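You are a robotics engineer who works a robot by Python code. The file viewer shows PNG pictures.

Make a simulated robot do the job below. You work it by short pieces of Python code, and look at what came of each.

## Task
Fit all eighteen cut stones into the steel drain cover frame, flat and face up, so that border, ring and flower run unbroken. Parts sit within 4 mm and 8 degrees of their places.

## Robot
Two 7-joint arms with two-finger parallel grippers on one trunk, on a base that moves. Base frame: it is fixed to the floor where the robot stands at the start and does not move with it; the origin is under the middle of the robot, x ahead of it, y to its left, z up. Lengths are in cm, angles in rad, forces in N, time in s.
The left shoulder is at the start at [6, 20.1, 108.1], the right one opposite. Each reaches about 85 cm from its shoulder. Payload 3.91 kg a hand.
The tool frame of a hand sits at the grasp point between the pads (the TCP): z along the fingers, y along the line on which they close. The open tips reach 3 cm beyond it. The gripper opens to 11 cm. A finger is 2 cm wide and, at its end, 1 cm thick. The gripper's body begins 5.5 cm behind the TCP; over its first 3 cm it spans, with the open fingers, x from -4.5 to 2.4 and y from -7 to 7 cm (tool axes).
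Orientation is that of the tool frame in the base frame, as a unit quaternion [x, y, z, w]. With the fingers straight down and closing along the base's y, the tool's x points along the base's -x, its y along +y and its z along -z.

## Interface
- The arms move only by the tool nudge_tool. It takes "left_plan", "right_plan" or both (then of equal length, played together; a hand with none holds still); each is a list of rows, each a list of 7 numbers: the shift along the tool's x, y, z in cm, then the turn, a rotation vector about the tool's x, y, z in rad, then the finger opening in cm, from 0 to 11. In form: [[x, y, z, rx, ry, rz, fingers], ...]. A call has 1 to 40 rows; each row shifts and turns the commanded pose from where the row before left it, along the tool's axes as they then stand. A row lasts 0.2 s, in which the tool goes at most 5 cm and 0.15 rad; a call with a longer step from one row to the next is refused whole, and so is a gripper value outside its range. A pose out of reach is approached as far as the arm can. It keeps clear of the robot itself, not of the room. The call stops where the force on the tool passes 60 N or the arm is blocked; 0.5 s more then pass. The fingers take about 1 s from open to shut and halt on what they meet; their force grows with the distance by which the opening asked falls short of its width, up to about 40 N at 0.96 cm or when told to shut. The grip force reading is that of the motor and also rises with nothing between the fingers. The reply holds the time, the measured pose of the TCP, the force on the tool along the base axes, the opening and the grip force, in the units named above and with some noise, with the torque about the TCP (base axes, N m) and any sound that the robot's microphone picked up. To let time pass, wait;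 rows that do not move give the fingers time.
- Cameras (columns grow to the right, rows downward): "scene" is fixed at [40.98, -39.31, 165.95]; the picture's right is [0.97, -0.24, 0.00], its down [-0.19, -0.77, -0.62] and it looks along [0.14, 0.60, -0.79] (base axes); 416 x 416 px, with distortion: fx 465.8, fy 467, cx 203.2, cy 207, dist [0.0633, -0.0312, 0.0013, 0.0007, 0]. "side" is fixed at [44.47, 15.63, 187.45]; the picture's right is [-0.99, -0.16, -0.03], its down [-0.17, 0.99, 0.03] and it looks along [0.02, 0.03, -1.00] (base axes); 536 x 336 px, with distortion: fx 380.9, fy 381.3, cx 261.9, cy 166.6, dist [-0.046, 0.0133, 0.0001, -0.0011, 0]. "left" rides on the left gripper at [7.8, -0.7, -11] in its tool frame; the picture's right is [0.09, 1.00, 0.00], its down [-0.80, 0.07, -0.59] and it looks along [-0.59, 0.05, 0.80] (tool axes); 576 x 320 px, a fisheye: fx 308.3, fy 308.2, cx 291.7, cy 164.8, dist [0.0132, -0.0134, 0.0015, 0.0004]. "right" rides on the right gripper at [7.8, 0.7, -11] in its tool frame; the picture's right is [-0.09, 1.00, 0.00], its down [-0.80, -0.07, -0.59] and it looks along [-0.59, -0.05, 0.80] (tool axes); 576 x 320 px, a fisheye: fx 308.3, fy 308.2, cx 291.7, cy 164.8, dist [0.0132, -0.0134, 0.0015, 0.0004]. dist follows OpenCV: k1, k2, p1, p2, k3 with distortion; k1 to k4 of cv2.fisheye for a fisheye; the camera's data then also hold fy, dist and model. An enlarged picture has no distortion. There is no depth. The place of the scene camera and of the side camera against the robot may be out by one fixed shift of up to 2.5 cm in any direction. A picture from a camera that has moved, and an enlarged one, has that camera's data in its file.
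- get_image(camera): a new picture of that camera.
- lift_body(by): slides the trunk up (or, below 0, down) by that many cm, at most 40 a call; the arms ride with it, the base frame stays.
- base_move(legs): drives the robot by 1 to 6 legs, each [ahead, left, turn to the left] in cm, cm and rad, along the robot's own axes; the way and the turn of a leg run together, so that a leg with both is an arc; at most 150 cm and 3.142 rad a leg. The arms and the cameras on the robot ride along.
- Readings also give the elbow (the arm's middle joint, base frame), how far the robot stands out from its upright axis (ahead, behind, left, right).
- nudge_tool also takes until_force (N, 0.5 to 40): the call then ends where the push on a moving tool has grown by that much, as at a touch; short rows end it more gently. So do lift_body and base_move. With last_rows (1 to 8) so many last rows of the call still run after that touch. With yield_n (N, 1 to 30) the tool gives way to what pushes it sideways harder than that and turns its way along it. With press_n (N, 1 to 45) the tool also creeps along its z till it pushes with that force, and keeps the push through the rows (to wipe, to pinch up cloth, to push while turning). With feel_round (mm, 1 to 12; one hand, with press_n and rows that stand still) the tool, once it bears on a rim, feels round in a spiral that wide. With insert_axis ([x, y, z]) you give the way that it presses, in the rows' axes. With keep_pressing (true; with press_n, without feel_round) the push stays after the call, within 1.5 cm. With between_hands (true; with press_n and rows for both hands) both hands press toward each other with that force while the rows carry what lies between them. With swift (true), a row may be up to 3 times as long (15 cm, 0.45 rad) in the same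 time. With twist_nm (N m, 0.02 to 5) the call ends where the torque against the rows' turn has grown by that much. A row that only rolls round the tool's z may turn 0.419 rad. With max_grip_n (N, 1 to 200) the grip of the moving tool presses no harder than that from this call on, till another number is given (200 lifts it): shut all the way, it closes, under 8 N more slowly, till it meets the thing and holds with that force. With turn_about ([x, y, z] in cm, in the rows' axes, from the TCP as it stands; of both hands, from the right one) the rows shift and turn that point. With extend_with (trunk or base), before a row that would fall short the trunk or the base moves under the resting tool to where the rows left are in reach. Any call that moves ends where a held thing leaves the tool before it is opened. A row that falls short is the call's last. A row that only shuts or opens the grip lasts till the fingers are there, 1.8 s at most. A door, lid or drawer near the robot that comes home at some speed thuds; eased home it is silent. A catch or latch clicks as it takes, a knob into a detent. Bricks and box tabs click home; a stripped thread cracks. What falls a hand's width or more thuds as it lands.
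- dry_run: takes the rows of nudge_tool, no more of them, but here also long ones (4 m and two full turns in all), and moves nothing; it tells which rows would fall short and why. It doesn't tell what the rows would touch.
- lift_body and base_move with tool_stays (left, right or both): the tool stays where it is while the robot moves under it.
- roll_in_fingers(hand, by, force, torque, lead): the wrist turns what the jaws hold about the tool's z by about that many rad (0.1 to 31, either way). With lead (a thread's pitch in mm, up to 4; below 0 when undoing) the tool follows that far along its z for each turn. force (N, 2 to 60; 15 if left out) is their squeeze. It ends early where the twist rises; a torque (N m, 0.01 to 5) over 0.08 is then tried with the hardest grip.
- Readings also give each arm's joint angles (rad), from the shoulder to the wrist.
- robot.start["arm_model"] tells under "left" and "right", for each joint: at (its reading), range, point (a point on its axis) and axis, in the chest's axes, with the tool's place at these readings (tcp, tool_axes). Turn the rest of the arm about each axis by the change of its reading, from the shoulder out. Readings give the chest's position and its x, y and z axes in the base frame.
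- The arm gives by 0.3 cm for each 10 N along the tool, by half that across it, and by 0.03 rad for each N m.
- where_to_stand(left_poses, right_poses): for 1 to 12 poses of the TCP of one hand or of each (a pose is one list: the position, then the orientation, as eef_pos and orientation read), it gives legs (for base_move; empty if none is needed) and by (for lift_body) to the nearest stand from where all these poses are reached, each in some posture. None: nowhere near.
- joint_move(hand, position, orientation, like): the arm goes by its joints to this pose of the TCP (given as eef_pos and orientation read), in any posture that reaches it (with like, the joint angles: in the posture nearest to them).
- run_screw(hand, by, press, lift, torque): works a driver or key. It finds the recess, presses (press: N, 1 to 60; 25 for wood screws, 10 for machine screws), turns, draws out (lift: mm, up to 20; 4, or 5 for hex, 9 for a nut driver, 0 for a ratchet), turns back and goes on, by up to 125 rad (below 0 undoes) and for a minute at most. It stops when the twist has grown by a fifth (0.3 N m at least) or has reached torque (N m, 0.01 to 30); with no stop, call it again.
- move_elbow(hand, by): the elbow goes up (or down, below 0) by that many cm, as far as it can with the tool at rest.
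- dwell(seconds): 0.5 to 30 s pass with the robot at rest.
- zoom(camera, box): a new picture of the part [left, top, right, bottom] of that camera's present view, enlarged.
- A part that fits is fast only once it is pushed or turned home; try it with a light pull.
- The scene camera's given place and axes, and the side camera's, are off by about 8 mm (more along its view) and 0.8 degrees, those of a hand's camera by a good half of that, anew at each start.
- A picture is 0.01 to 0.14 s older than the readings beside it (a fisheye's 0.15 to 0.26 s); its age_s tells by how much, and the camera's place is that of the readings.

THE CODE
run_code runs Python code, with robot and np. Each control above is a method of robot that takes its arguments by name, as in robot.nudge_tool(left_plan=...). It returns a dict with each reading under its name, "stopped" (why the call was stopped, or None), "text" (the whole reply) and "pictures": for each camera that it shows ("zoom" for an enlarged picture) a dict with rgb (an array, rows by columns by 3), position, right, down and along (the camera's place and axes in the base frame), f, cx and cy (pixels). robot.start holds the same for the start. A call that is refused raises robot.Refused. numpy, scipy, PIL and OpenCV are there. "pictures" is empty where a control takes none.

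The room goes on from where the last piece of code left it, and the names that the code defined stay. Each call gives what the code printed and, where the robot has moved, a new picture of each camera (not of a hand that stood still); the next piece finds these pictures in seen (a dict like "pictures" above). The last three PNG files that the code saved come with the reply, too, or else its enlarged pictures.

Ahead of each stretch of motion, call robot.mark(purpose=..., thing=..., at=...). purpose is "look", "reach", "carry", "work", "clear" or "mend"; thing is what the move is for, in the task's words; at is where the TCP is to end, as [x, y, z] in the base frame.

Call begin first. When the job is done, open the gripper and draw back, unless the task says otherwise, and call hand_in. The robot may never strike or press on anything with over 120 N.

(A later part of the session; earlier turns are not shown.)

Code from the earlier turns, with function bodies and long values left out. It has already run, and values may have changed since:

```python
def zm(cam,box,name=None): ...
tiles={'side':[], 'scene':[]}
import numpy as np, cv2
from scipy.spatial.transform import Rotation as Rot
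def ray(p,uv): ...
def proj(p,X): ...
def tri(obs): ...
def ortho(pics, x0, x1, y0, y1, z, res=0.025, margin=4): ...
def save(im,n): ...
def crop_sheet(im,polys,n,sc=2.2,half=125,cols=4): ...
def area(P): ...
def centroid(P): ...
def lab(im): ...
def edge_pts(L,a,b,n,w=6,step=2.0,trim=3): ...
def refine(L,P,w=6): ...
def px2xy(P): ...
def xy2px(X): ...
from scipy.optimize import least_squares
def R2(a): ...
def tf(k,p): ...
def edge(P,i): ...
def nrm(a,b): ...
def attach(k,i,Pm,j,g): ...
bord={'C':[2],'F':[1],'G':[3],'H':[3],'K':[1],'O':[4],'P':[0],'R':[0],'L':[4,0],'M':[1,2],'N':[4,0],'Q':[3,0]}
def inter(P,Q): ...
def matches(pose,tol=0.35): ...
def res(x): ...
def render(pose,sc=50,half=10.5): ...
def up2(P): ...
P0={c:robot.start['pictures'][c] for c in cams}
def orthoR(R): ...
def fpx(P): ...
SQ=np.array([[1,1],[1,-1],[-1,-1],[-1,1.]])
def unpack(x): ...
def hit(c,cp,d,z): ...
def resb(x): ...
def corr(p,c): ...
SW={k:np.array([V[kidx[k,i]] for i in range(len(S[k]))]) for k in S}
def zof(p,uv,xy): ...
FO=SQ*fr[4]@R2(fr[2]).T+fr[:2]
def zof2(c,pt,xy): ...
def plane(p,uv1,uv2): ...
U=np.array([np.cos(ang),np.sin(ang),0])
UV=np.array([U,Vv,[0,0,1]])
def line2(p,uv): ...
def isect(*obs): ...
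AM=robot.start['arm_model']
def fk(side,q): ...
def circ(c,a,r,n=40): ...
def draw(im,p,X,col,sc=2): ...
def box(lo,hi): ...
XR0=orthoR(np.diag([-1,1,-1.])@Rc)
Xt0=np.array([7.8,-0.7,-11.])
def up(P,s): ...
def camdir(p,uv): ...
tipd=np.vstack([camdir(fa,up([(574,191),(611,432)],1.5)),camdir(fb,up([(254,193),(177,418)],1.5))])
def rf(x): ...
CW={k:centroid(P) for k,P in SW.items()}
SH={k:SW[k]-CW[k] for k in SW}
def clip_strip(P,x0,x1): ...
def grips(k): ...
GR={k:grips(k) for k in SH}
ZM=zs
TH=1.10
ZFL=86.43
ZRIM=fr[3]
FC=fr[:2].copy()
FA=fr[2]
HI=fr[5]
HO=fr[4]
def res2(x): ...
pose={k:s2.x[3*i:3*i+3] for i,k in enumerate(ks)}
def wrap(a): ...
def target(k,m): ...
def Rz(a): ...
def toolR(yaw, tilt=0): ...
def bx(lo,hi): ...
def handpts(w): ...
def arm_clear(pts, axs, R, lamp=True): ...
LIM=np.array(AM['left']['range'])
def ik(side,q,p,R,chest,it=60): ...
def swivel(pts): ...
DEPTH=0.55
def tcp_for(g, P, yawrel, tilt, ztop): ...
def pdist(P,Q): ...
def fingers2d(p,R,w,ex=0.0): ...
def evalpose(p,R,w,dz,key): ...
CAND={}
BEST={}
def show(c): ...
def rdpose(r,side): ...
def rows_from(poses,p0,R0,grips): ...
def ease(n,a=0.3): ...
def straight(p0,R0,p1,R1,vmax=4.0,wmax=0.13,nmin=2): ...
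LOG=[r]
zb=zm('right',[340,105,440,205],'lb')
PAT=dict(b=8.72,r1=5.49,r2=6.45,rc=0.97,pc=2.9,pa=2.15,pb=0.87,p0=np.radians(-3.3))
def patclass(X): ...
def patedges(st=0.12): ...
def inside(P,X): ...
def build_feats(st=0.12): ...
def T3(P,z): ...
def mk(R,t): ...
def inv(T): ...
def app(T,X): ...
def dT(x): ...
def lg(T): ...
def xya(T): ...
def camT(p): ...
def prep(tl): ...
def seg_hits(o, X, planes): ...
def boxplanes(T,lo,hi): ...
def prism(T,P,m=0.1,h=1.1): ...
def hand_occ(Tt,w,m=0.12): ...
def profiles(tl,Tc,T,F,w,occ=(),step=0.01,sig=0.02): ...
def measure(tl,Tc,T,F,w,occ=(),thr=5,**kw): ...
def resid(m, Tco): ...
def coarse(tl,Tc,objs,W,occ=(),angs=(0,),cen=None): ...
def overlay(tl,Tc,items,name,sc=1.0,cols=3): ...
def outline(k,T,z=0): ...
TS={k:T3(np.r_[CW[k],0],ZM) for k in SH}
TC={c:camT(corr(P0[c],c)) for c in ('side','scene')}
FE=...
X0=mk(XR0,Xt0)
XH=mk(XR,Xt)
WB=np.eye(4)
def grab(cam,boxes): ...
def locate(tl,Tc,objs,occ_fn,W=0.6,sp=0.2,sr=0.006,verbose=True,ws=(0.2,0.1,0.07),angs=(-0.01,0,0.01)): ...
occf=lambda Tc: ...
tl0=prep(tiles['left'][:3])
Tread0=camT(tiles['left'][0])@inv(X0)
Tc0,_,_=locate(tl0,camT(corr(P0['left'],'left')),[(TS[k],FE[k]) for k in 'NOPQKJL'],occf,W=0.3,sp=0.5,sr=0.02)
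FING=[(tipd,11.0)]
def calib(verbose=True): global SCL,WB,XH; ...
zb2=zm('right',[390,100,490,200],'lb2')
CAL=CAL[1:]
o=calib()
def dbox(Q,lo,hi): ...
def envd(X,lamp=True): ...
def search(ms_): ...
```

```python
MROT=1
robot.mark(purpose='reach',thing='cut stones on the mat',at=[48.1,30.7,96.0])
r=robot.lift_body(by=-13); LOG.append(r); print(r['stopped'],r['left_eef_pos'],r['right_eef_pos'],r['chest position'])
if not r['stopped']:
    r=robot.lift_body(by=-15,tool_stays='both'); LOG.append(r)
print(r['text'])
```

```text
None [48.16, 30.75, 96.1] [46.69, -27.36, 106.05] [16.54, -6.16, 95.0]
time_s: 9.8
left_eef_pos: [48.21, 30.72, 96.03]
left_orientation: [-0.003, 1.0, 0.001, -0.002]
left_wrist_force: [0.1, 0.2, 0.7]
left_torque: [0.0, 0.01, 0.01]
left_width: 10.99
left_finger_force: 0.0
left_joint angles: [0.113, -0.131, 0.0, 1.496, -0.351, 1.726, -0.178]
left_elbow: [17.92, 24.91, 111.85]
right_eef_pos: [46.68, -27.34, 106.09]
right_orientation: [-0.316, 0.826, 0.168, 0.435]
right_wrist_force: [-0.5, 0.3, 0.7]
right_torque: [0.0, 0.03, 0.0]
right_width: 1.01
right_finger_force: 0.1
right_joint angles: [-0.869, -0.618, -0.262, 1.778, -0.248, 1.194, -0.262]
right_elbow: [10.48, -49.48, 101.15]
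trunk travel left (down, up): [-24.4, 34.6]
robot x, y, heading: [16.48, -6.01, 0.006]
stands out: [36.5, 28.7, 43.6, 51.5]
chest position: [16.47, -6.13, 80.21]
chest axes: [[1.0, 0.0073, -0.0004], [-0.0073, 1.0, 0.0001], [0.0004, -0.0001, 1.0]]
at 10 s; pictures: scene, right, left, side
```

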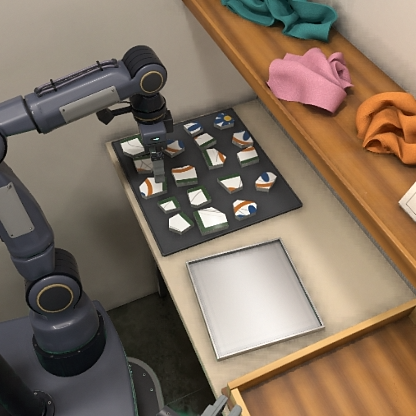

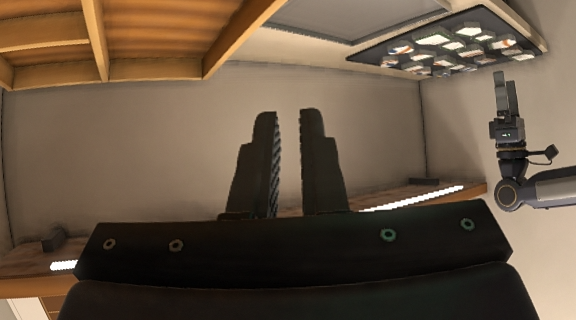

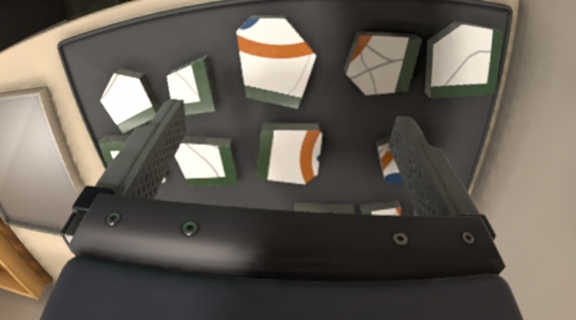

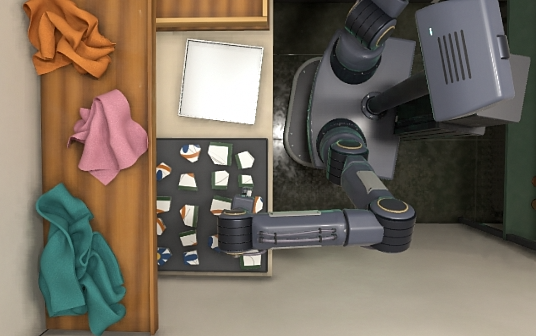

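```python
ctl=r'''
BOX=[(195,25,390,220),(40,0,240,200),(345,0,545,200),(215,0,365,150)]
STATE=dict(held=None,G=None,w=11.0,grip=11.0)
placed=[]
def frame_objs(): return [(TF,f) for f in FFE]
def occs(Tc):
    Tt=Tc@inv(XH); O=hand_occ(Tt,STATE['w'])
    if STATE['held']: O.append(prism(Tt@STATE['G'],SH[STATE['held']],0.18))
    return O
def statics(Tt,skip=(),rad=19):
    return [(TS[k],FE[k]) for k in TS if k!=STATE['held'] and k not in skip and np.linalg.norm(TS[k][:2,3]-Tt[:2,3])<rad]
def look(skip=(),W=0.45,usecal=True,frame=True,verbose=True,gain=0.3):
    global TL,TCAM,TT,TCMD,COV,MS,RAW
    RAW=grab('left',BOX); TL=prep(RAW); r=LOG[-1]; STATE['w']=r['left_width']
    Tr=camT(RAW[0])@inv(X0); p,R=rdpose(r,'left'); Tm=Tr@dT(lg(inv(Tr)@mk(R,p))/2); Tp=inv(WB)@Tm
    objs=statics(Tp,skip)+(frame_objs() if frame and Tp[1,3]<20 else [])
    TCAM,COV,MS=locate(TL,Tp@XH,objs,occs,W=W,sp=0.15,sr=0.003,verbose=verbose,angs=(0,))
    TT=TCAM@inv(XH)
    if usecal and np.sqrt(np.diag(COV))[:3].max()<0.045: CAL.append((TCAM,Tr,(p,R)))
    if TCMD is None: TCMD=TT.copy()
    e=err(TT,TCMD)
    if verbose: print(' vision-reading',np.round(err(TT,Tp),3).tolist(),' vision-cmd',np.round(e,3).tolist())
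    TCMD=TCMD@dT(gain*lg(inv(TCMD)@TT))
    return TT
def tip(T): return T[:3,3]+3*T[:3,2]
def err(A,B): return np.r_[tip(A)-tip(B),Rot.from_matrix(A[:3,:3]@B[:3,:3].T).as_rotvec()]
def yawof(R): return np.arctan2(-R[0,1],R[1,1])
def send(Ts,grips,**kw):
    global TCMD
    rows=rows_from([(T[:3,3],T[:3,:3]) for T in Ts],TCMD[:3,3],TCMD[:3,:3],grips)
    r=robot.nudge_tool(left_plan=rows,**kw); LOG.append(r); STATE['grip']=grips[-1]; STATE['w']=r['left_width']
    if r['stopped']:
        print('STOPPED:',r['stopped']); print(r['text']); p,R=rdpose(r,'left'); TCMD=inv(WB)@mk(R,p)
    else: TCMD=Ts[-1].copy()
    extra=[l for l in r['text'].split('\n') if not l.startswith(('time_s','left_','right_','trunk','robot x','stands','chest','left joints'))]
    print(' t=%.1f rows=%d w=%.2f gf=%.1f F='%(r['time_s'],len(rows),r['left_width'],r['left_finger_force']),r['left_wrist_force'],'q',np.round(r['left_joint angles'],2).tolist(),'chest z',r['chest position'][2],extra or '')
    return r
def smooth(x): x=np.clip(x,0,1); return x*x*(3-2*x)
def zcap(xy): return np.clip(88.85+0.35*(62.5-xy@U[:2]),88.85,90.8)
def travel(T0,T1,dyaw,lift,bow=None,cap=zcap,vmax=4.2):
    a,b=tip(T0),tip(T1); y0=yawof(T0[:3,:3])
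    L0=Rz(-y0)@T0[:3,:3]; L1=Rz(-y0-dyaw)@T1[:3,:3]; rv=Rot.from_matrix(L0.T@L1).as_rotvec()
    c1,c2=(a[:2]*2+b[:2])/3,(a[:2]+2*b[:2])/3
    if bow is not None: c1,c2=c1+bow[0],c2+bow[1]
    else:
        for c in (c1,c2): c-=U[:2]*max(0,c@U[:2]-60)*1.2
    t=np.linspace(0,1,200)[:,None]; B=(1-t)**3*a[:2]+3*t*(1-t)**2*c1+3*t*t*(1-t)*c2+t**3*b[:2]
    sl=np.r_[0,np.cumsum(np.linalg.norm(np.diff(B,axis=0),axis=1))]; D=sl[-1]
    n=int(np.ceil(max(D/vmax,np.hypot(dyaw,np.linalg.norm(rv))/0.143,3)/0.75)); out=[]
    zl=a[2]+lift
    if lift>0:
        for f in (0.3,0.75,1.0): T=T0.copy(); T[2,3]+=lift*f; out.append(T)
    for s in ease(n,0.25):
        xy=np.array([np.interp(s*D,sl,B[:,0]),np.interp(s*D,sl,B[:,1])])
        zb=zl+(b[2]-zl)*smooth(s); w=smooth(s*D/5)*smooth((1-s)*D/5); z=zb+w*max(0,cap(xy)-zb)
        R=Rz(y0+dyaw*s)@L0@Rot.from_rotvec(rv*s).as_matrix(); out.append(mk(R,np.r_[xy,z]-3*R[:,2]))
    return out
def check(Ts,w,held=None,G=None,ign=()):
    r=LOG[-1]; q=np.array(r['left_joint angles']); t,Rq,_,_=fk('left',q); Rch=Rz(r['robot x, y, heading'][2]+0.004); chest=TCMD[:3,3]-Rch@t
    res=[]; low=(9,None)
    for T in Ts:
        q,e,pts,axs=ik('left',q,Rch.T@(T[:3,3]-chest),Rch.T@T[:3,:3],np.zeros(3),30); pts=pts@Rch.T+chest; axs=axs@Rch.T
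        aw,as_=arm_clear(pts,axs,None); hw,hs,hd=[x.min() for x in envd(app(T,handpts(w)))]
        res.append([min(aw,hw),min(as_,hs),hd,(np.minimum(q-LIM[:,0],LIM[:,1]-q)).min(),-e])
        parts=[(F,tip(T)[2]-abs(T[2,0])) for F in fingers2d(T[:3,3],T[:3,:3],w)]
        if held: Th=T@G; parts.append((outline(held,Th)[:,:2],outline(held,Th,-TH)[:,2].min()))
        for k in TS:
            if k==held or k in ign or np.linalg.norm(TS[k][:2,3]-T[:2,3])>10: continue
            for F,z in parts:
                c=max(pdist(F,outline(k,TS[k])[:,:2]),z-TS[k][2,3])
                if c<low[0]: low=(c,k)
    res=np.array(res).min(0); print(' check wall %.1f shelf %.1f drawer %.1f jlim %.2f ikerr %.2f'%tuple(res),'stones %.2f %s'%low,'q_end',np.round(q,2).tolist())
    return res,low
def grasp_T(k,c,Tstone):
    p,R=tcp_for(c['g'],xya(Tstone),c['yr'],c['tl'],Tstone[2,3]); return mk(R,p)
def fit_stone(k,T,tl,Tc,occ,sig,W=0.3,angs=(0,),ws=(0.2,0.1,0.07),verbose=True):
    Tp=T.copy()
    if W>0:
        s,sc=coarse(tl,Tc,[(T,FE[k])],W,occ,angs=angs,cen=T[:2,3]); T=mk(Rz(s[2])@T[:3,:3],T[:3,3]+np.r_[s[:2],0])
    for w in ws:
        m=measure(tl,Tc,T,FE[k],w,occ)
        if len(m['d'])<12: print('  stone',k,'not seen'); return Tp,None
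        def f(x):
            Tn=T@dT(x); r=resid(m,inv(Tn)@Tc)*m['wt']/0.015; r=np.sign(r)*np.sqrt(2*np.log1p(r*r/2))
            return np.r_[r*0.6,lg(inv(Tp)@Tn)/sig]
        o=least_squares(f,np.zeros(6),x_scale=[1,1,1,.3,.3,.3]); T=T@dT(o.x)
    r=resid(m,inv(T)@Tc); sd=np.sqrt(np.diag(np.linalg.inv(o.jac.T@o.jac)))
    if verbose: print('  stone %s n=%d/%d mad=%.3f d='%(k,len(r),m['nvis'],np.median(np.abs(r))),np.round(np.r_[T[:3,3]-Tp[:3,3],lg(inv(Tp)@T)[3:]],3).tolist(),'sd',np.round(sd,3).tolist())
    return T,dict(n=len(r),nvis=m['nvis'],mad=np.median(np.abs(r)),sd=sd)
FLAT=np.array([1,1,1e-3,1e-4,1e-4,0.3]); FREE=np.array([1,1,0.3,0.1,0.1,0.3])
def padlines(Tt,w): return [(app(Tt,np.array([[.97,s*w/2,3],[-.97,s*w/2,3],[-.97,s*w/2,1],[.97,s*w/2,1]])),(0,255,255)) for s in (1,-1)]
def view(name='v.png',extra=(),n=1,sc=1.5):
    it=[(outline(k,TS[k]),(255,0,0)) for k in TS if k!=STATE['held']]+padlines(TT,STATE['w'])+list(extra)
    for h in (HI,HO):
        Q=app(TF,np.c_[SQ*h,np.zeros(4)])
        for i in range(4):
            for a in np.arange(0,1,.1): it.append((Q[i]+(Q[(i+1)%4]-Q[i])*np.array([[a],[a+.04]]),(255,0,255)))
    if STATE['held']: it.append((outline(STATE['held'],TT@STATE['G']),(0,200,0)))
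    overlay(TL[:n],TCAM,it,name,sc if n==1 else 1.0)
'''
open('ctl.py','w').write(ctl); exec(ctl)
TF=T3(np.r_[FC,FA],ZRIM); FFE=[]; TCMD=None
look(); o=calib(); look(usecal=False,gain=1); print(TT)
for c in BEST[1]['Q'][:6]: print(show(c))
```

```text
locate n=1394/1411 mad=0.008 coarse [-0.27  0.09  0.  ] sd [0.012 0.015 0.005]
 vision-reading [0.139, -0.06, 0.28, -0.0, 0.0, 0.0]  vision-cmd [0.0, 0.0, 0.0, 0.0, 0.0, 0.0]
calib [-0.0895, 0.1127, 0.2701, -0.0025, -0.0144, 0.0013, 0.5596, 0.1499, -0.7128, -0.0045, 0.9555, 0.005] rms 0.58 sd [0.025 0.032 0.026 0.192 0.177 0.248 0.008]
locate n=1384/1411 mad=0.007 coarse [-0.18  0.12  0.  ] sd [0.012 0.015 0.005]
 vision-reading [0.171, -0.127, 0.011, -0.0, 0.0, 0.0]  vision-cmd [0.001, 0.001, 0.002, 0.0, 0.0, 0.0]
[[-1.    -0.01  -0.003 47.691]
 [-0.01   1.     0.002 30.397]
 [ 0.003  0.002 -1.    96.76 ]
 [ 0.     0.     0.     1.   ]]
e2v q0.73 w3.9 tilt  0 yaw  -65>  17 q7 -1.1>0.9 wall12.5 sh 12.0>12.7 dr17.7 blk 
e1e q0.63 w3.3 tilt  0 yaw    5>  87 q7 0.1>2.1 wall12.5 sh 11.8>11.8 dr15.3 blk 
e3e q0.63 w3.3 tilt  0 yaw   11>  93 q7 0.2>2.2 wall12.5 sh 11.8>11.6 dr15.4 blk R
e2v q0.73 w3.9 tilt  5 yaw  -65>  17 q7 -1.2>1.0 wall12.6 sh 12.6>14.6 dr17.5 blk 
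e2v q0.73 w3.9 tilt -5 yaw  -65>  17 q7 -1.0>0.9 wall12.5 sh 11.4>10.9 dr17.8 blk 
e1e q0.63 w3.3 tilt  5 yaw    5>  87 q7 0.1>2.2 wall12.3 sh 13.8>12.1 dr14.0 blk
at 10 s; pictures: 104_zoom.png, 105_zoom.png, 106_zoom.png
```

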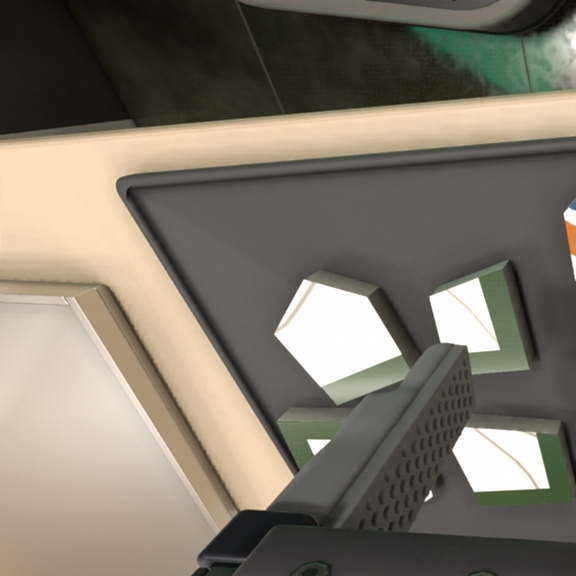

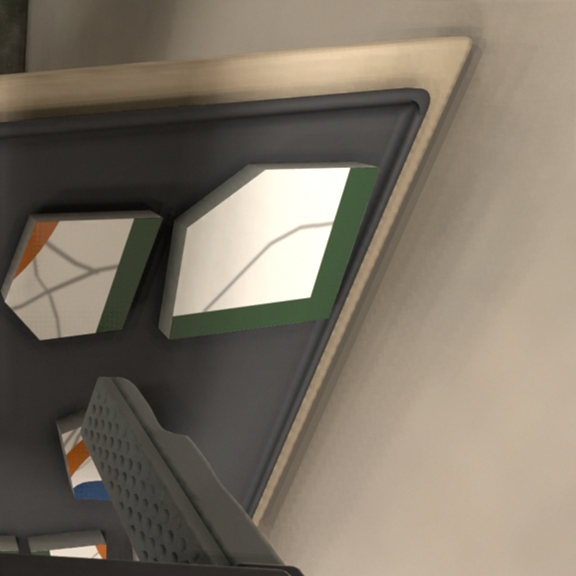

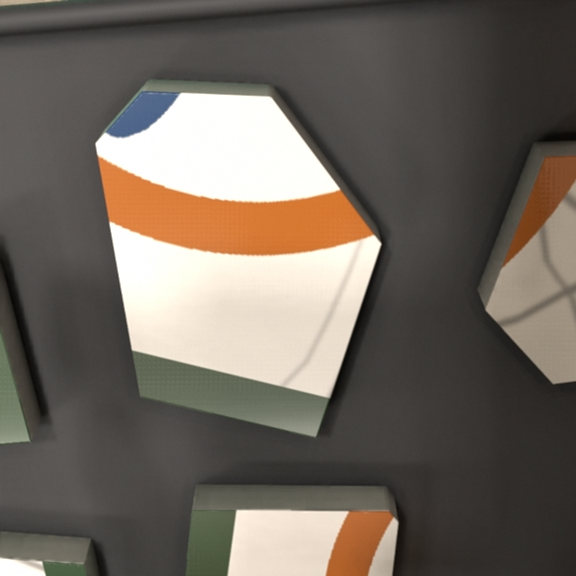

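```python
def withT(p,T): q=dict(p); q.update(position=T[:3,3],right=T[:3,0],down=T[:3,1],along=T[:3,2]); return q
zs_=withT(zm('scene',[122,135,191,204]),TC['scene']); zd_=withT(zm('side',[200,175,289,231]),TC['side'])
ims=[]
for p in (zs_,zd_):
    im=cv2.resize(p['rgb'],None,fx=2.5,fy=2.5,interpolation=cv2.INTER_CUBIC); ims.append(im.copy())
    for X,c in padlines(TT,11): draw(im,p,np.vstack([X,X[:1]]),c,2.5)
    ims.append(im)
save(np.hstack(ims[:2])[:, :],'a.png'); save(ims[3],'b.png')
```

```text
at 10 s; pictures: b.png
```

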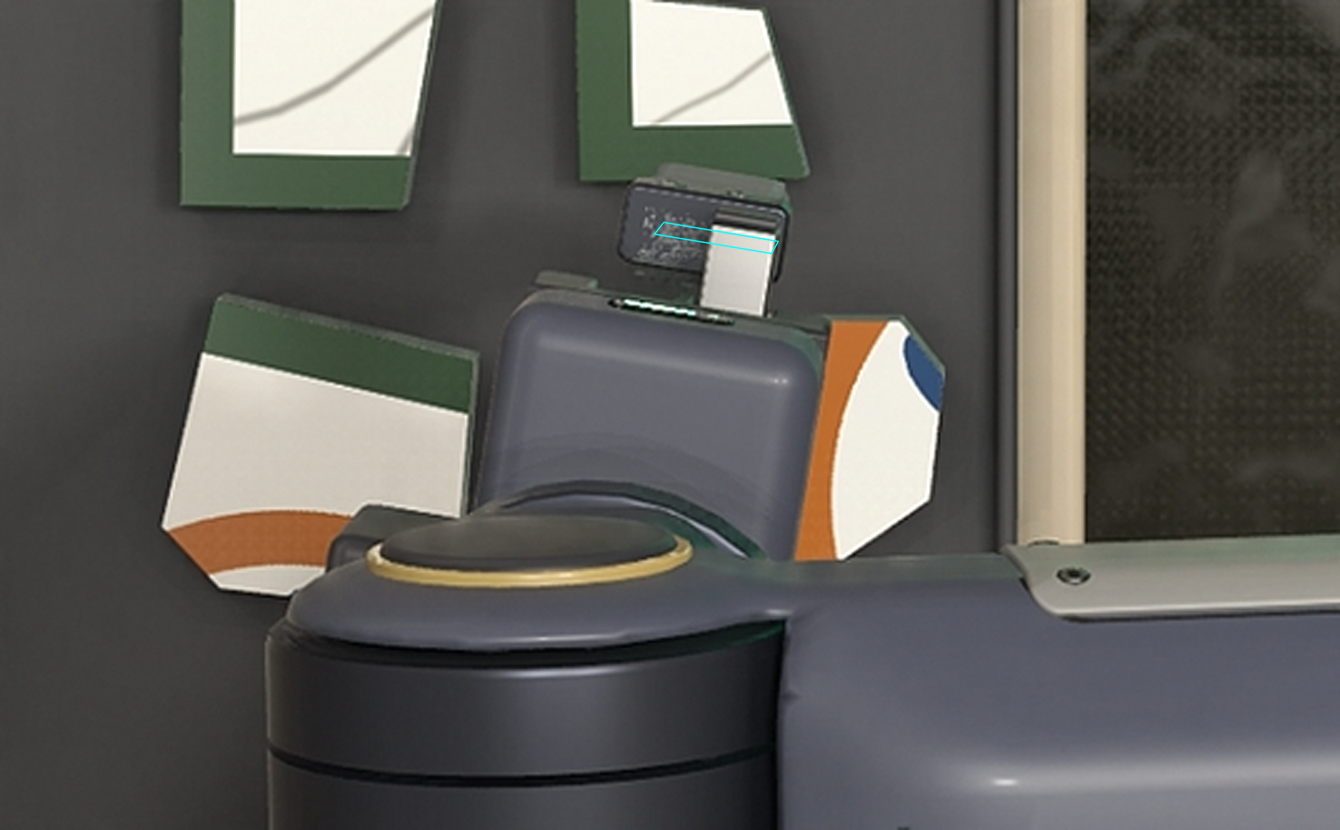

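```python
save(np.hstack([ims[0][300:1000,200:900],ims[1][300:1000,200:900]]),'a.png')
zr=zm('right',[455,45,550,140]); save(cv2.resize(zr['rgb'],None,fx=1.5,fy=1.5,interpolation=cv2.INTER_CUBIC),'b.png')
```

```text
at 10 s; pictures: a.png, b.png
```

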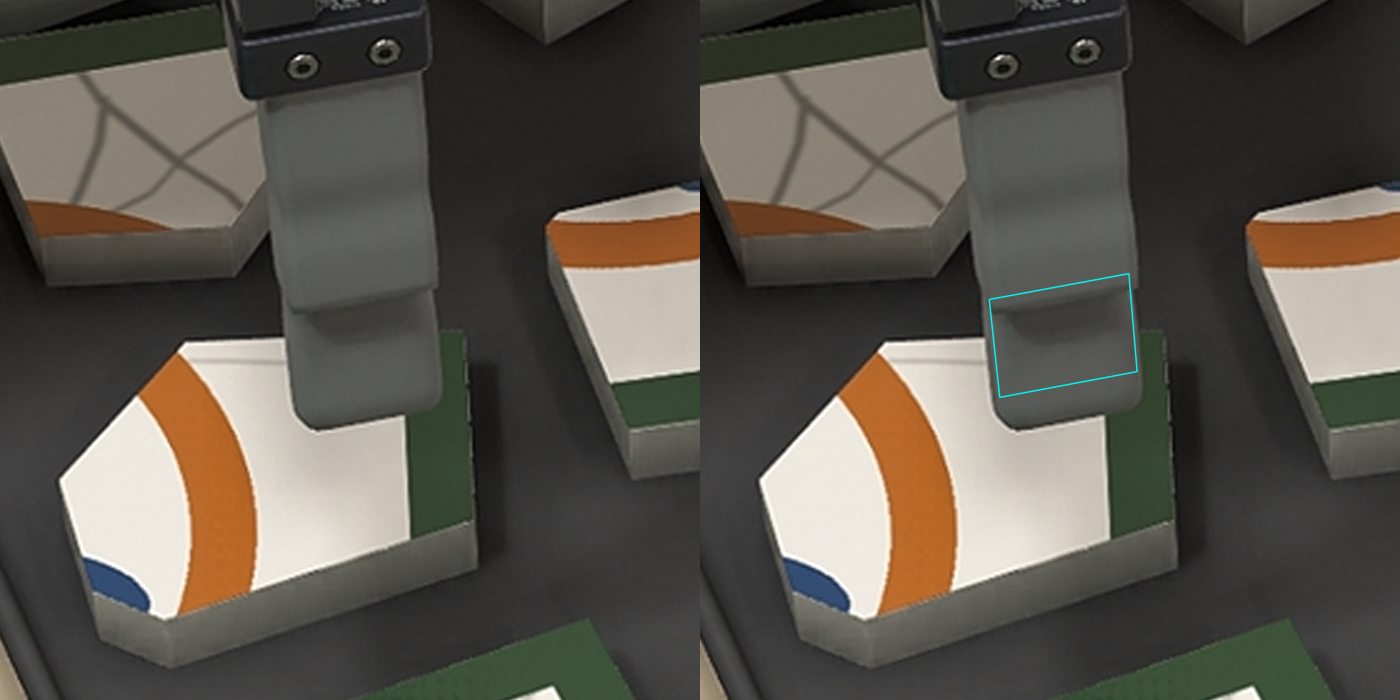

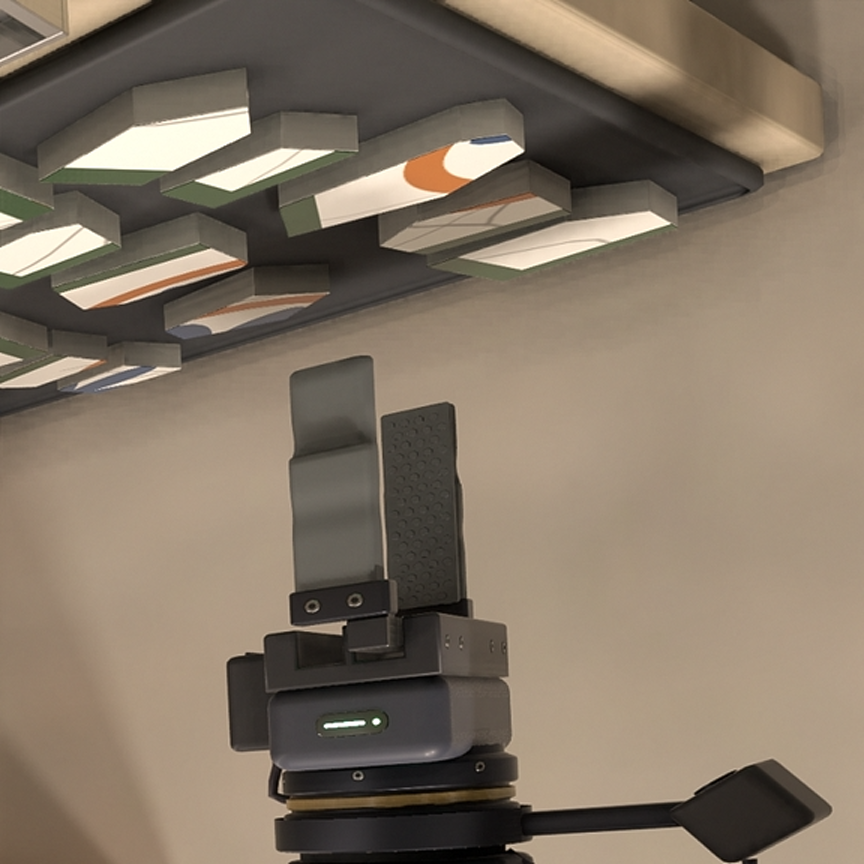

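```python
rawR=grab('right',[(345,5,440,100),(410,0,505,95),(460,0,555,95)])+[zr]; tlR=prep(rawR)
TR=inv(WB)@camT(rawR[0])
# start from a few hand-picked corners
uvs=up([(249,131),(358,148),(524,151),(676,224),(513,277),(289,235),(247,262)],1.5)
pr_=withT(zr,TR)
for uv in uvs:
    best=min([(np.linalg.norm(proj(pr_,outline(k,TS[k]))-uv,axis=1).min(),k,np.linalg.norm(proj(pr_,outline(k,TS[k]))-uv,axis=1).argmin()) for k in 'RQPNK']); print(uv,best)
overlay(tlR,TR,[(outline(k,TS[k]),(255,0,0)) for k in TS]+padlines(TT,11),'a.png',cols=2)
```

```text
[165.833  87.167] (np.float64(6.33363155760573), 'R', np.int64(4))
[238.5  98.5] (np.float64(6.950303150635607), 'Q', np.int64(3))
[349.167 100.5  ] (np.float64(5.771667120711143), 'P', np.int64(4))
[450.5   149.167] (np.float64(8.35985104759406), 'N', np.int64(4))
[341.833 184.5  ] (np.float64(12.049772437207556), 'N', np.int64(0))
[192.5 156.5] (np.float64(3.8030500336112074), 'P', np.int64(0))
[164.5 174.5] (np.float64(2.9834762296199595), 'K', np.int64(3))
at 10 s; pictures: a.png
```

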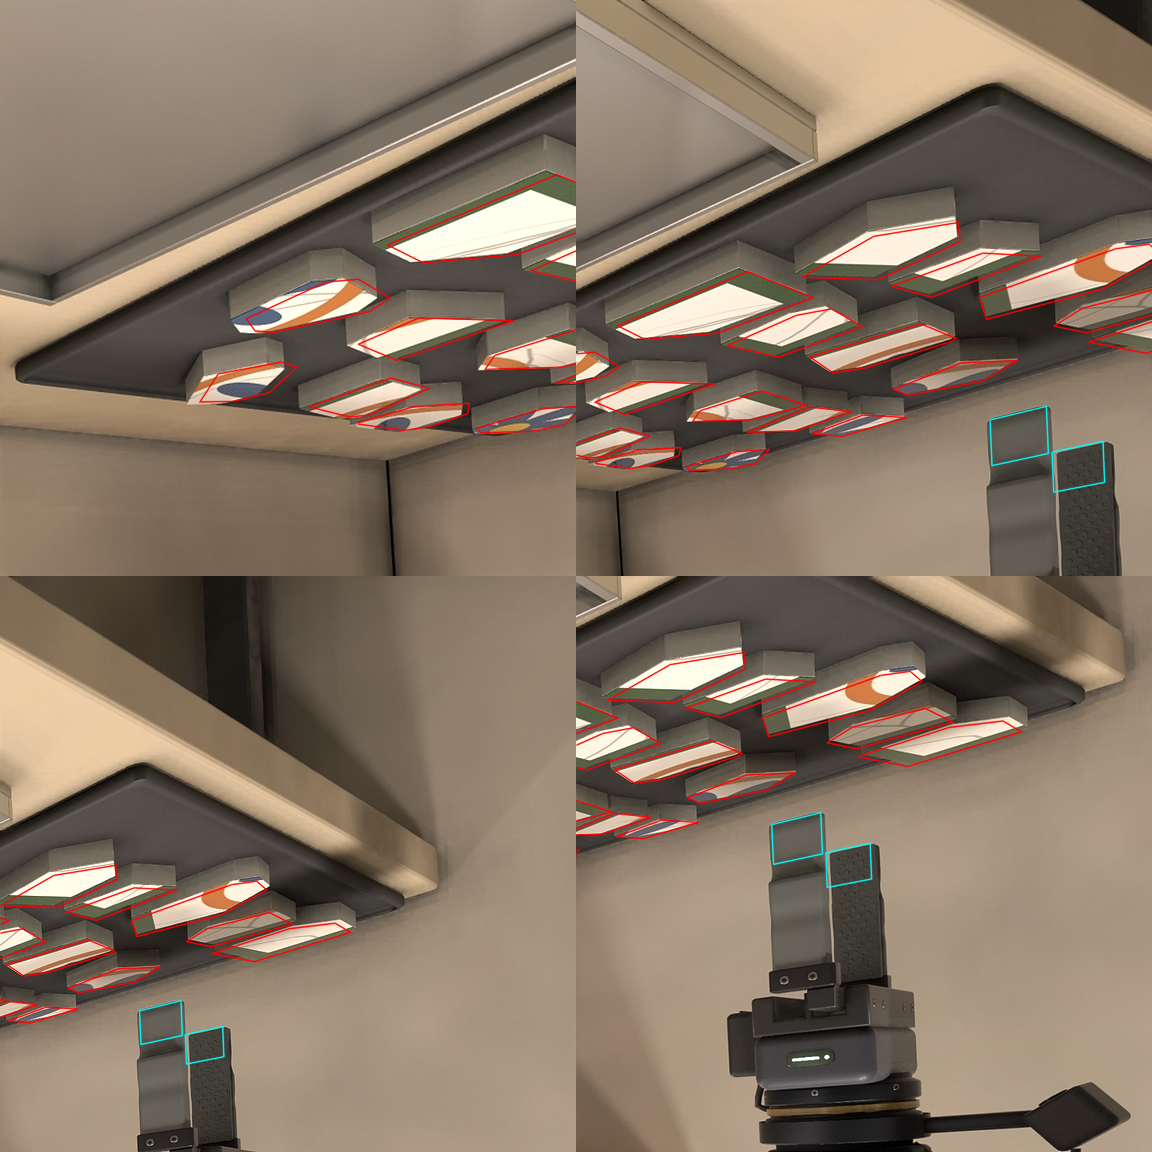

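```python
pts3=[outline(k,TS[k])[i] for k,i in [('R',4),('Q',3),('P',4),('N',4),('N',0),('P',0),('K',3)]]
obs_=[(zr,uv,X) for uv,X in zip(uvs,pts3)]
obs_+=[(rawR[1],(240,161),np.r_[FO[3],ZRIM]),(rawR[0],(50,307),np.r_[FO[0],ZRIM]),(rawR[0],(189,404),outline('D',TS['D'])[2]),(rawR[0],(237,333),outline('I',TS['I'])[1])]
def f(x): return np.concatenate([proj(withT(p,TR@dT(x)),X)[0]-uv for p,uv,X in obs_])
o=least_squares(f,np.zeros(6),loss='soft_l1'); print(o.x,np.round(o.fun,1))
TR2,cov,_=locate(tlR,TR@dT(o.x),[(TS[k],FE[k]) for k in 'RQPNKMLIHD'],lambda T:[],W=0,sp=0.5,sr=0.01,ws=(0.3,0.25,0.2))
print(TR2[:3,3],camT(rawR[0])[:3,3],lg(inv(TR)@TR2))
Tr=camT(RAW[0]); dtrue=np.linalg.norm(camT(rawR[0])[:3,3]-(Tr@inv(X0)@XH)[:3,3]); dW=np.linalg.norm(TR2[:3,3]-TCAM[:3,3]); print('baseline scale',dtrue/dW,dtrue)
pr_=withT(zr,TR2)
for d,uv,Pt in [(tipd[2],(454.5,402.5),[.955,5.5,3]),(tipd[3],(381,417),[-.955,5.5,3])]:
    dl=TCAM[:3,:3]@d; dr=ray(pr_,up(uv,1.5))[0]
    t=np.linalg.lstsq(np.c_[dl,-dr],TR2[:3,3]-TCAM[:3,3],rcond=None); print('tip range W',t[0][0],'true',np.linalg.norm(app(inv(XH),np.array(Pt))),'ratio',np.linalg.norm(app(inv(XH),np.array(Pt)))/t[0][0],np.sqrt(t[1]))
overlay(tlR[3:],TR2,[(outline(k,TS[k]),(255,0,0)) for k in TS]+padlines(TT,11),'a.png',1.5)
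```

```text
[ 1.235 -0.679  1.139  0.001 -0.006  0.007] [-0.   0.5  0.3  1.5  0.1 -2.   2.2 -0.3 -6.2  0.6 -1.   0.   0.4 -0.5 -0.4  0.   0.2 -0.3 -2.5  0.6  2.3 -0.3]
locate n=1562/2106 mad=0.016 coarse  sd [0.018 0.012 0.016]
[ 36.076 -34.302 106.137] [ 36.2  -35.77 105.89] [ 1.153 -0.598  1.251  0.001 -0.003  0.004]
baseline scale 1.028768604480441 65.99615463628936
tip range W 16.169299284590696 true 16.468183554737667 ratio 1.018484676725095 [0.168]
tip range W 17.169609854057942 true 17.339411326582102 ratio 1.0098896523547987 [0.02]
at 10 s; pictures: a.png
```

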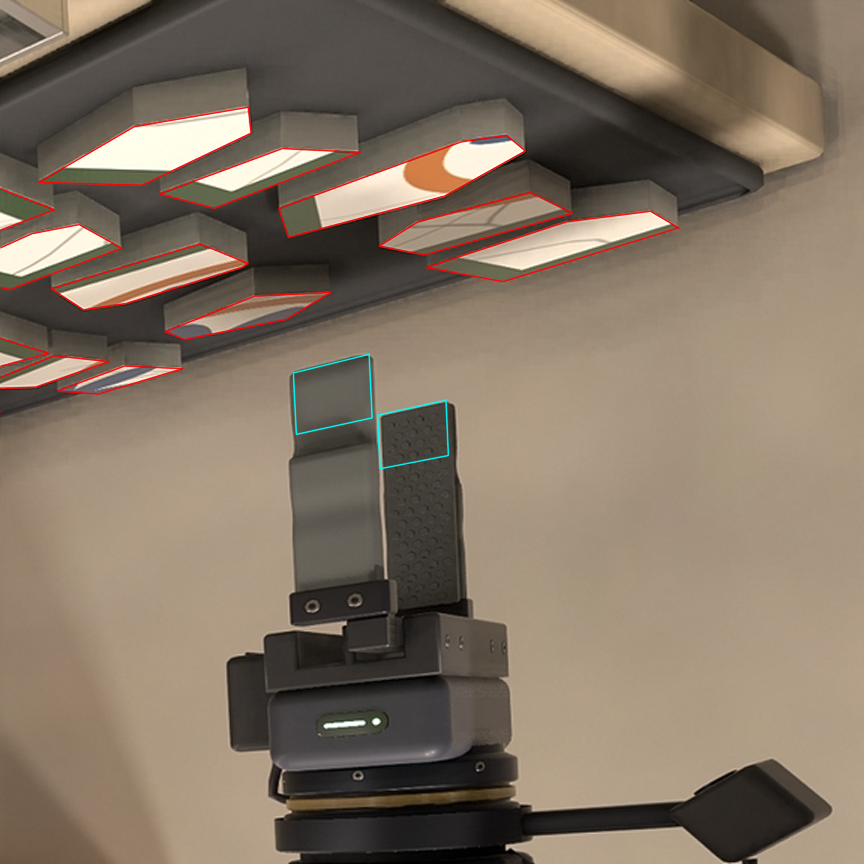

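```python
C_=np.array([60,10,87.6]); STOT=1.0
envd0=envd
def envd(X,lamp=True): return [d*STOT for d in envd0(C_+(np.atleast_2d(X)-C_)/STOT)]
RANGE=[(tipd[3],17.1696)]; TR2=TR2.copy()
def rescale(s):
    global STOT,ZM,TH,ZFL,ZRIM,FC,HI,HO,FE,GR,TF,RANGE
    STOT*=s; f=lambda p:C_[:len(p)]+(p-C_[:len(p)])*s; fz=lambda z:C_[2]+(z-C_[2])*s
    for k in SH: SH[k]=SH[k]*s; pose[k][:2]*=s; CW[k]=f(CW[k]); SW[k]=SH[k]+CW[k]; TS[k][:3,3]=f(TS[k][:3,3])
    for a in PAT:
        if a!='p0': PAT[a]*=s
    for T in list(TC.values())+[c[0] for c in CAL]+[TR2]: T[:3,3]=f(T[:3,3])
    ZM,ZFL,ZRIM=fz(ZM),fz(ZFL),fz(ZRIM); TH*=s; FC=f(FC); HI*=s; HO*=s; TF=T3(np.r_[FC,FA],ZRIM)
    RANGE=[(d,r*s) for d,r in RANGE]; FE=build_feats(); GR={k:grips(k) for k in SH}
def calib(verbose=True,ssc=0.006):
    global XH,WB,SCL,PADO
    def unp(x): return mk(Rot.from_rotvec(x[3:6]).as_matrix()@XR0,Xt0+x[:3]), mk(np.eye(3),C_+x[6:9])@mk(Rz(x[9]),np.zeros(3))@mk(np.eye(3),-C_)
    def f(x):
        X,W=unp(x); r=[x[:3]/0.3,x[3:6]/0.01,[(x[10]-0.97)/0.04,x[11]/ssc,(x[12]-0.05)/0.06]]
        for Tc,Tr,(p,R) in CAL:
            T=Tc.copy(); T[:3,3]=C_+(T[:3,3]-C_)*(1+x[11]); T=W@T@inv(X)
            r+=[(T[:3,3]-(Tr[:3,3]+p)/2)/0.09,(Rot.from_matrix(T[:3,:3]@Tr[:3,:3].T).as_rotvec()+Rot.from_matrix(T[:3,:3]@R.T).as_rotvec())/2/0.002]
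        for d,w in FING:
            h=w/2+x[12]; Pt=np.array([[x[10],-h,3],[-x[10],-h,3],[x[10],h,3],[-x[10],h,3]]); c=app(inv(X),Pt); n=np.linalg.norm(c,axis=1); r.append((c/n[:,None]-d).ravel()/0.001)
            if w==11: r.append([(n[3]-RANGE[0][1]*(1+x[11]))/0.04])
        return np.concatenate(r)
    o=least_squares(f,np.r_[np.zeros(10),1,0,0.05],loss='soft_l1'); XH,WB=unp(o.x); SCL=o.x[11]; PADO=o.x[12]
    if verbose: print('calib X',np.round(o.x[:6],4).tolist(),'W',np.round(o.x[6:10],3).tolist(),'pad %.3f %.3f scale %.4f'%(o.x[10],o.x[12],o.x[11]),'rms %.2f n=%d'%(np.sqrt(np.mean(o.fun**2)),len(CAL)),'sd',np.sqrt(np.diag(np.linalg.inv(o.jac.T@o.jac)))[[0,1,2,11]])
    return o
rescale(1.024); o=calib(); look(usecal=False,gain=1); print(TT[:3,3],TH,HI*2,HO*2,ZM,ZFL,ZRIM)
CH=app(inv(WB),np.array([16.5,-6.14,80.1])); qc={}; search([1])
for k in GR:
    for c in BEST[1][k][:(3 if k in 'ABCDMR' else 1)]: print(' ',k,np.round(target(k,1)[:2],1),show(c))
view(sc=0.6)
```

```text
calib X [0.0109, 0.1044, 0.0938, -0.0025, -0.0145, 0.0013] W [0.82, -0.216, -1.008, -0.004] pad 0.967 0.071 scale -0.0010 rms 0.36 n=2 sd [0.044 0.033 0.07  0.005]
locate n=1416/1445 mad=0.008 coarse [-0.06 -0.    0.  ] sd [0.012 0.015 0.005]
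 vision-reading [0.054, -0.01, 0.017, -0.0, 0.001, 0.0]  vision-cmd [-0.38, 0.482, 0.301, -0.0, 0.0, 0.0]
[47.312 30.879 97.061] 1.1264 20.059945628113958 20.804575723963204 87.58963379267712 86.40192 87.35063777979737
m 1 total 28.1
  B [57.2  1.7] e1v q0.89 w4.6 tilt  0 yaw   98>   0 q7 1.3>0.7 wall8.7 sh 1.9>7.4 dr13.5 blk 
  B [57.2  1.7] e1v q0.89 w4.6 tilt  5 yaw   98>   0 q7 1.3>0.7 wall10.0 sh 2.3>9.1 dr13.7 blk 
  B [57.2  1.7] e4v q0.85 w4.7 tilt  0 yaw  126>  28 q7 1.8>1.2 wall8.6 sh 1.8>7.3 dr13.1 blk 
  C [58.7 -9.5] e1e q0.90 w4.7 tilt  0 yaw   90>  84 q7 1.3>2.3 wall15.0 sh 1.9>8.0 dr6.0 blk 
  C [58.7 -9.5] e3e q0.90 w4.7 tilt  0 yaw   92>  86 q7 1.3>2.4 wall15.0 sh 1.9>8.0 dr6.0 blk 
  C [58.7 -9.5] e3e q0.90 w4.7 tilt  0 yaw  -88> -94 q7 -1.8>-0.8 wall9.8 sh 1.9>8.0 dr6.0 blk 
  D [57.8 -5.7] e1v q0.91 w5.7 tilt  0 yaw  -62> -90 q7 -1.1>-0.7 wall18.8 sh 1.7>8.3 dr9.0 blk 
  D [57.8 -5.7] e1v q0.91 w5.7 tilt  0 yaw  118>  90 q7 2.0>2.4 wall18.8 sh 1.7>8.3 dr9.0 blk 
  D [57.8 -5.7] e5e q0.67 w3.5 tilt  0 yaw   41>  13 q7 0.7>1.1 wall18.9 sh 1.7>8.2 dr7.4 blk 
  E [57.  -2.1] e0e q0.77 w3.8 tilt  9 yaw  106>  96 q7 1.3>2.5 wall2.4 sh 3.0>8.6 dr8.1 blk 
  F [63.2 -9.7] e3e q0.63 w3.9 tilt  0 yaw   17>  -3 q7 -0.2>0.7 wall5.5 sh 2.6>4.6 dr4.7 blk G
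  G [60.2  6.2] e3v q0.78 w4.9 tilt  0 yaw   93>   3 q7 1.4>0.6 wall13.1 sh 2.6>5.6 dr16.7 blk 
  H [68.  -4.5] e3v q0.66 w4.6 tilt  0 yaw    5> -87 q7 0.1>-0.9 wall15.5 sh 2.7>2.3 dr9.4 blk 
  I [63.4 -5.5] e2v q0.90 w4.7 tilt  0 yaw   11>-148 q7 0.4>-1.9 wall17.1 sh 2.7>3.8 dr6.5 blk 
  J [62.4  2.3] e4v q0.97 w5.1 tilt  0 yaw  158> -16 q7 2.3>0.3 wall4.6 sh 6.2>3.9 dr13.2 blk 
  K [52.7 -3.1] e1v q0.64 w5.2 tilt  0 yaw   -3> -87 q7 -0.2>-0.6 wall13.8 sh 6.1>12.4 dr10.3 blk 
  L [67.8 -9. ] e1e q0.56 w5.0 tilt  0 yaw   16> -80 q7 0.3>-0.7 wall14.0 sh 6.7>2.4 dr6.0 blk 
  M [66.6  5.7] e2v q0.92 w6.4 tilt  0 yaw  -85>  93 q7 -1.2>2.1 wall14.9 sh 6.5>2.2 dr13.5 blk R
  M [66.6  5.7] e2v q0.92 w6.4 tilt  0 yaw   95> -87 q7 1.9>-1.1 wall14.9 sh 6.5>2.2 dr16.6 blk R
  M [66.6  5.7] e4v q0.85 w6.9 tilt  0 yaw  131> -51 q7 2.6>-0.4 wall14.9 sh 6.8>2.2 dr17.0 blk 
  N [53.2 -9. ] e0v q0.79 w5.8 tilt  0 yaw  104> -87 q7 1.2>-0.6 wall1.8 sh 13.5>12.5 dr7.8 blk 
  O [52.2  1.7] e3e q0.62 w4.5 tilt  0 yaw  -83>  11 q7 -1.9>0.9 wall2.4 sh 13.2>12.1 dr14.5 blk 
  P [66.8 -0.1] e1v q0.90 w5.2 tilt  0 yaw   10>  22 q7 -0.0>0.9 wall13.6 sh 14.4>2.4 dr10.4 blk 
  Q [51.3  5.9] e2v q0.73 w4.0 tilt  0 yaw  -65>  17 q7 -1.1>1.0 wall13.2 sh 12.6>13.3 dr18.2 blk 
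  R [55.2  5.8] e0v q0.85 w4.8 tilt  0 yaw  -63>   3 q7 -0.9>0.7 wall13.2 sh 12.4>9.3 dr17.2 blk M
  R [55.2  5.8] e3v q0.83 w5.4 tilt  0 yaw -102> -36 q7 -1.5>-0.0 wall13.3 sh 11.9>8.5 dr17.4 blk M
  R [55.2  5.8] e0v q0.85 w4.8 tilt  5 yaw  -63>   3 q7 -0.9>0.7 wall13.1 sh 13.1>11.1 dr17.4 blk M
at 10 s; pictures: v.png
```

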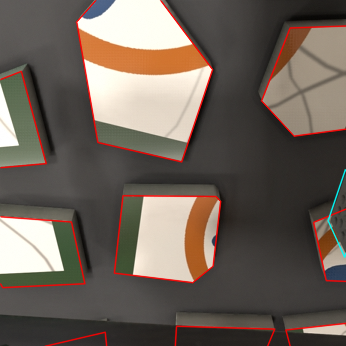

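```python
k='A'
for g in GR[k]:
    if g['q']<0.4: continue
    for fl in (0,1):
        yr=wrap(g['phi']-np.pi/2+fl*np.pi)
        for tl_ in np.radians([5,9,13,17,-9,-13]):
            p,R=tcp_for(g,np.r_[CW[k],0],yr,tl_,ZM); a=evalpose(p,R,g['w']+1,1.0,k)
            if a['wall']>0.8: print(g['e'],round(np.degrees(yr)),round(np.degrees(tl_)),'wall %.1f shelf %.1f e %.2f'%(a['wall'],a['shelf'],a['e']),np.round(a['q'],2))
print(CH)
```

```text
5 56 5 wall 1.7 shelf 2.6 e 0.00 [ 0.46  1.11 -0.22 -0.46 -0.17  2.22  0.3 ]
5 56 9 wall 2.1 shelf 3.2 e 0.00 [ 0.47  1.18 -0.23 -0.62 -0.19  2.25  0.29]
5 56 13 wall 2.6 shelf 3.1 e 0.00 [ 0.49  1.24 -0.25 -0.75 -0.19  2.26  0.27]
5 56 17 wall 3.0 shelf 3.4 e 0.00 [ 0.5   1.29 -0.27 -0.87 -0.2   2.26  0.26]
0 -17 -13 wall 0.8 shelf 4.8 e 3.00 [ 0.3   0.78 -0.38  0.37 -0.2   1.97 -0.93]
0 163 13 wall 0.8 shelf 2.8 e 2.35 [ 0.24  0.62 -0.36  0.73 -0.23  1.79  2.27]
0 163 17 wall 1.1 shelf 4.0 e 3.00 [ 0.36  0.97 -0.26 -0.   -0.36  2.2   2.16]
[15.752 -6.122 81.108]
at 10 s; pictures: none, as the robot has not moved
```

```python
qc['A']=ik('left',AM['left']['at'],np.r_[CW['A']-[8,2],91.5],toolR(0),CH,300)[0]
NAME={k:'cut stone %s (%s)'%(k,'corner of the border' if k in 'LMNQ' else 'border' if k in bord else 'flower') for k in SH}
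def inB(T): return np.round(app(WB,T[:3,3]),1).tolist()
def raised(T,dz): T=T.copy(); T[2,3]+=dz; return T
def pick_choice(k,e=None,yaw=None,tilt=0):
    best=None
    for g in GR[k]:
        if e is not None and g['e']!=e: continue
        for fl in (0,1):
            yr=wrap(g['phi']-np.pi/2+fl*np.pi)
            if abs(wrap(yr-np.radians(yaw)))<0.5: return dict(g=g,yr=yr,tl=np.radians(tilt))
def reach(k,c,hov=1.1,lift=0,bow=None,go=True,dyaw=None):
    global CUR
    CUR=(k,c); T1=raised(grasp_T(k,c,TS[k]),DEPTH+hov); w=c['g']['w']+0.9
    if dyaw is None: dyaw=c['yr']-yawof(TCMD[:3,:3])
    Ts=travel(TCMD,T1,dyaw,lift,bow); Ts.append(Ts[-1])
    n=len(Ts); g=STATE['grip']+(w-STATE['grip'])*smooth(np.arange(1,n+1)/(0.5*n)) if abs(w-STATE['grip'])>0.3 else np.full(n,w)
    if abs(w-STATE['grip'])>0.3: g=np.full(n,w)
    res,low=check(Ts,w)
    if not go: return
    assert res[0]>0.8 and res[1]>0.9 and res[2]>1 and res[3]>0.05 and res[4]>-0.1 and low[0]>0.25 and n<=40
    robot.mark(purpose='reach',thing=NAME[k],at=inB(grasp_T(k,c,TS[k])))
    send(Ts,g.tolist())
def look_pick():
    k,c=CUR; look(); TS[k],_=fit_stone(k,TS[k],TL,TCAM,occs(TCAM),FLAT,W=0)
    Tg=grasp_T(k,c,TS[k]); print(' to grasp',np.round(err(Tg,TT),3).tolist()); return Tg
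reach('P',pick_choice('P',1,10)); Tg=look_pick(); calib(); view(extra=[(X,(255,255,0)) for X,_ in padlines(Tg,STATE['w'])])
```

```text
check wall 13.2 shelf 11.8 drawer 42.5 jlim 0.29 ikerr -0.00 stones 1.10 O q_end [0.14, -0.19, -0.01, 1.72, -0.35, 1.56, 0.0]
 t=11.0 rows=5 w=6.02 gf=0.0 F= [1.0, 0.2, 0.4] q [0.14, -0.18, -0.01, 1.72, -0.35, 1.55, 0.0] chest z 80.21 
locate n=1045/1054 mad=0.007 coarse [-0.06 -0.15  0.  ] sd [0.008 0.017 0.004]
 vision-reading [0.045, 0.104, 0.037, 0.002, 0.002, -0.003]  vision-cmd [0.047, 0.005, -0.098, 0.002, 0.002, -0.003]
  stone P n=264/268 mad=0.005 d= [0.006, 0.005, 0.0, -0.0, -0.0, 0.002] sd [0.002, 0.003, 0.001, 0.0, 0.0, 0.001]
 to grasp [-0.042, -0.001, -1.552, -0.002, -0.002, 0.005]
calib X [0.0061, 0.0886, 0.0863, -0.0033, -0.014, 0.0009] W [0.821, -0.245, -1.025, -0.003] pad 0.967 0.073 scale -0.0004 rms 0.45 n=3 sd [0.04  0.032 0.064 0.004]
at 11 s; pictures: scene, left, side, v.png
```

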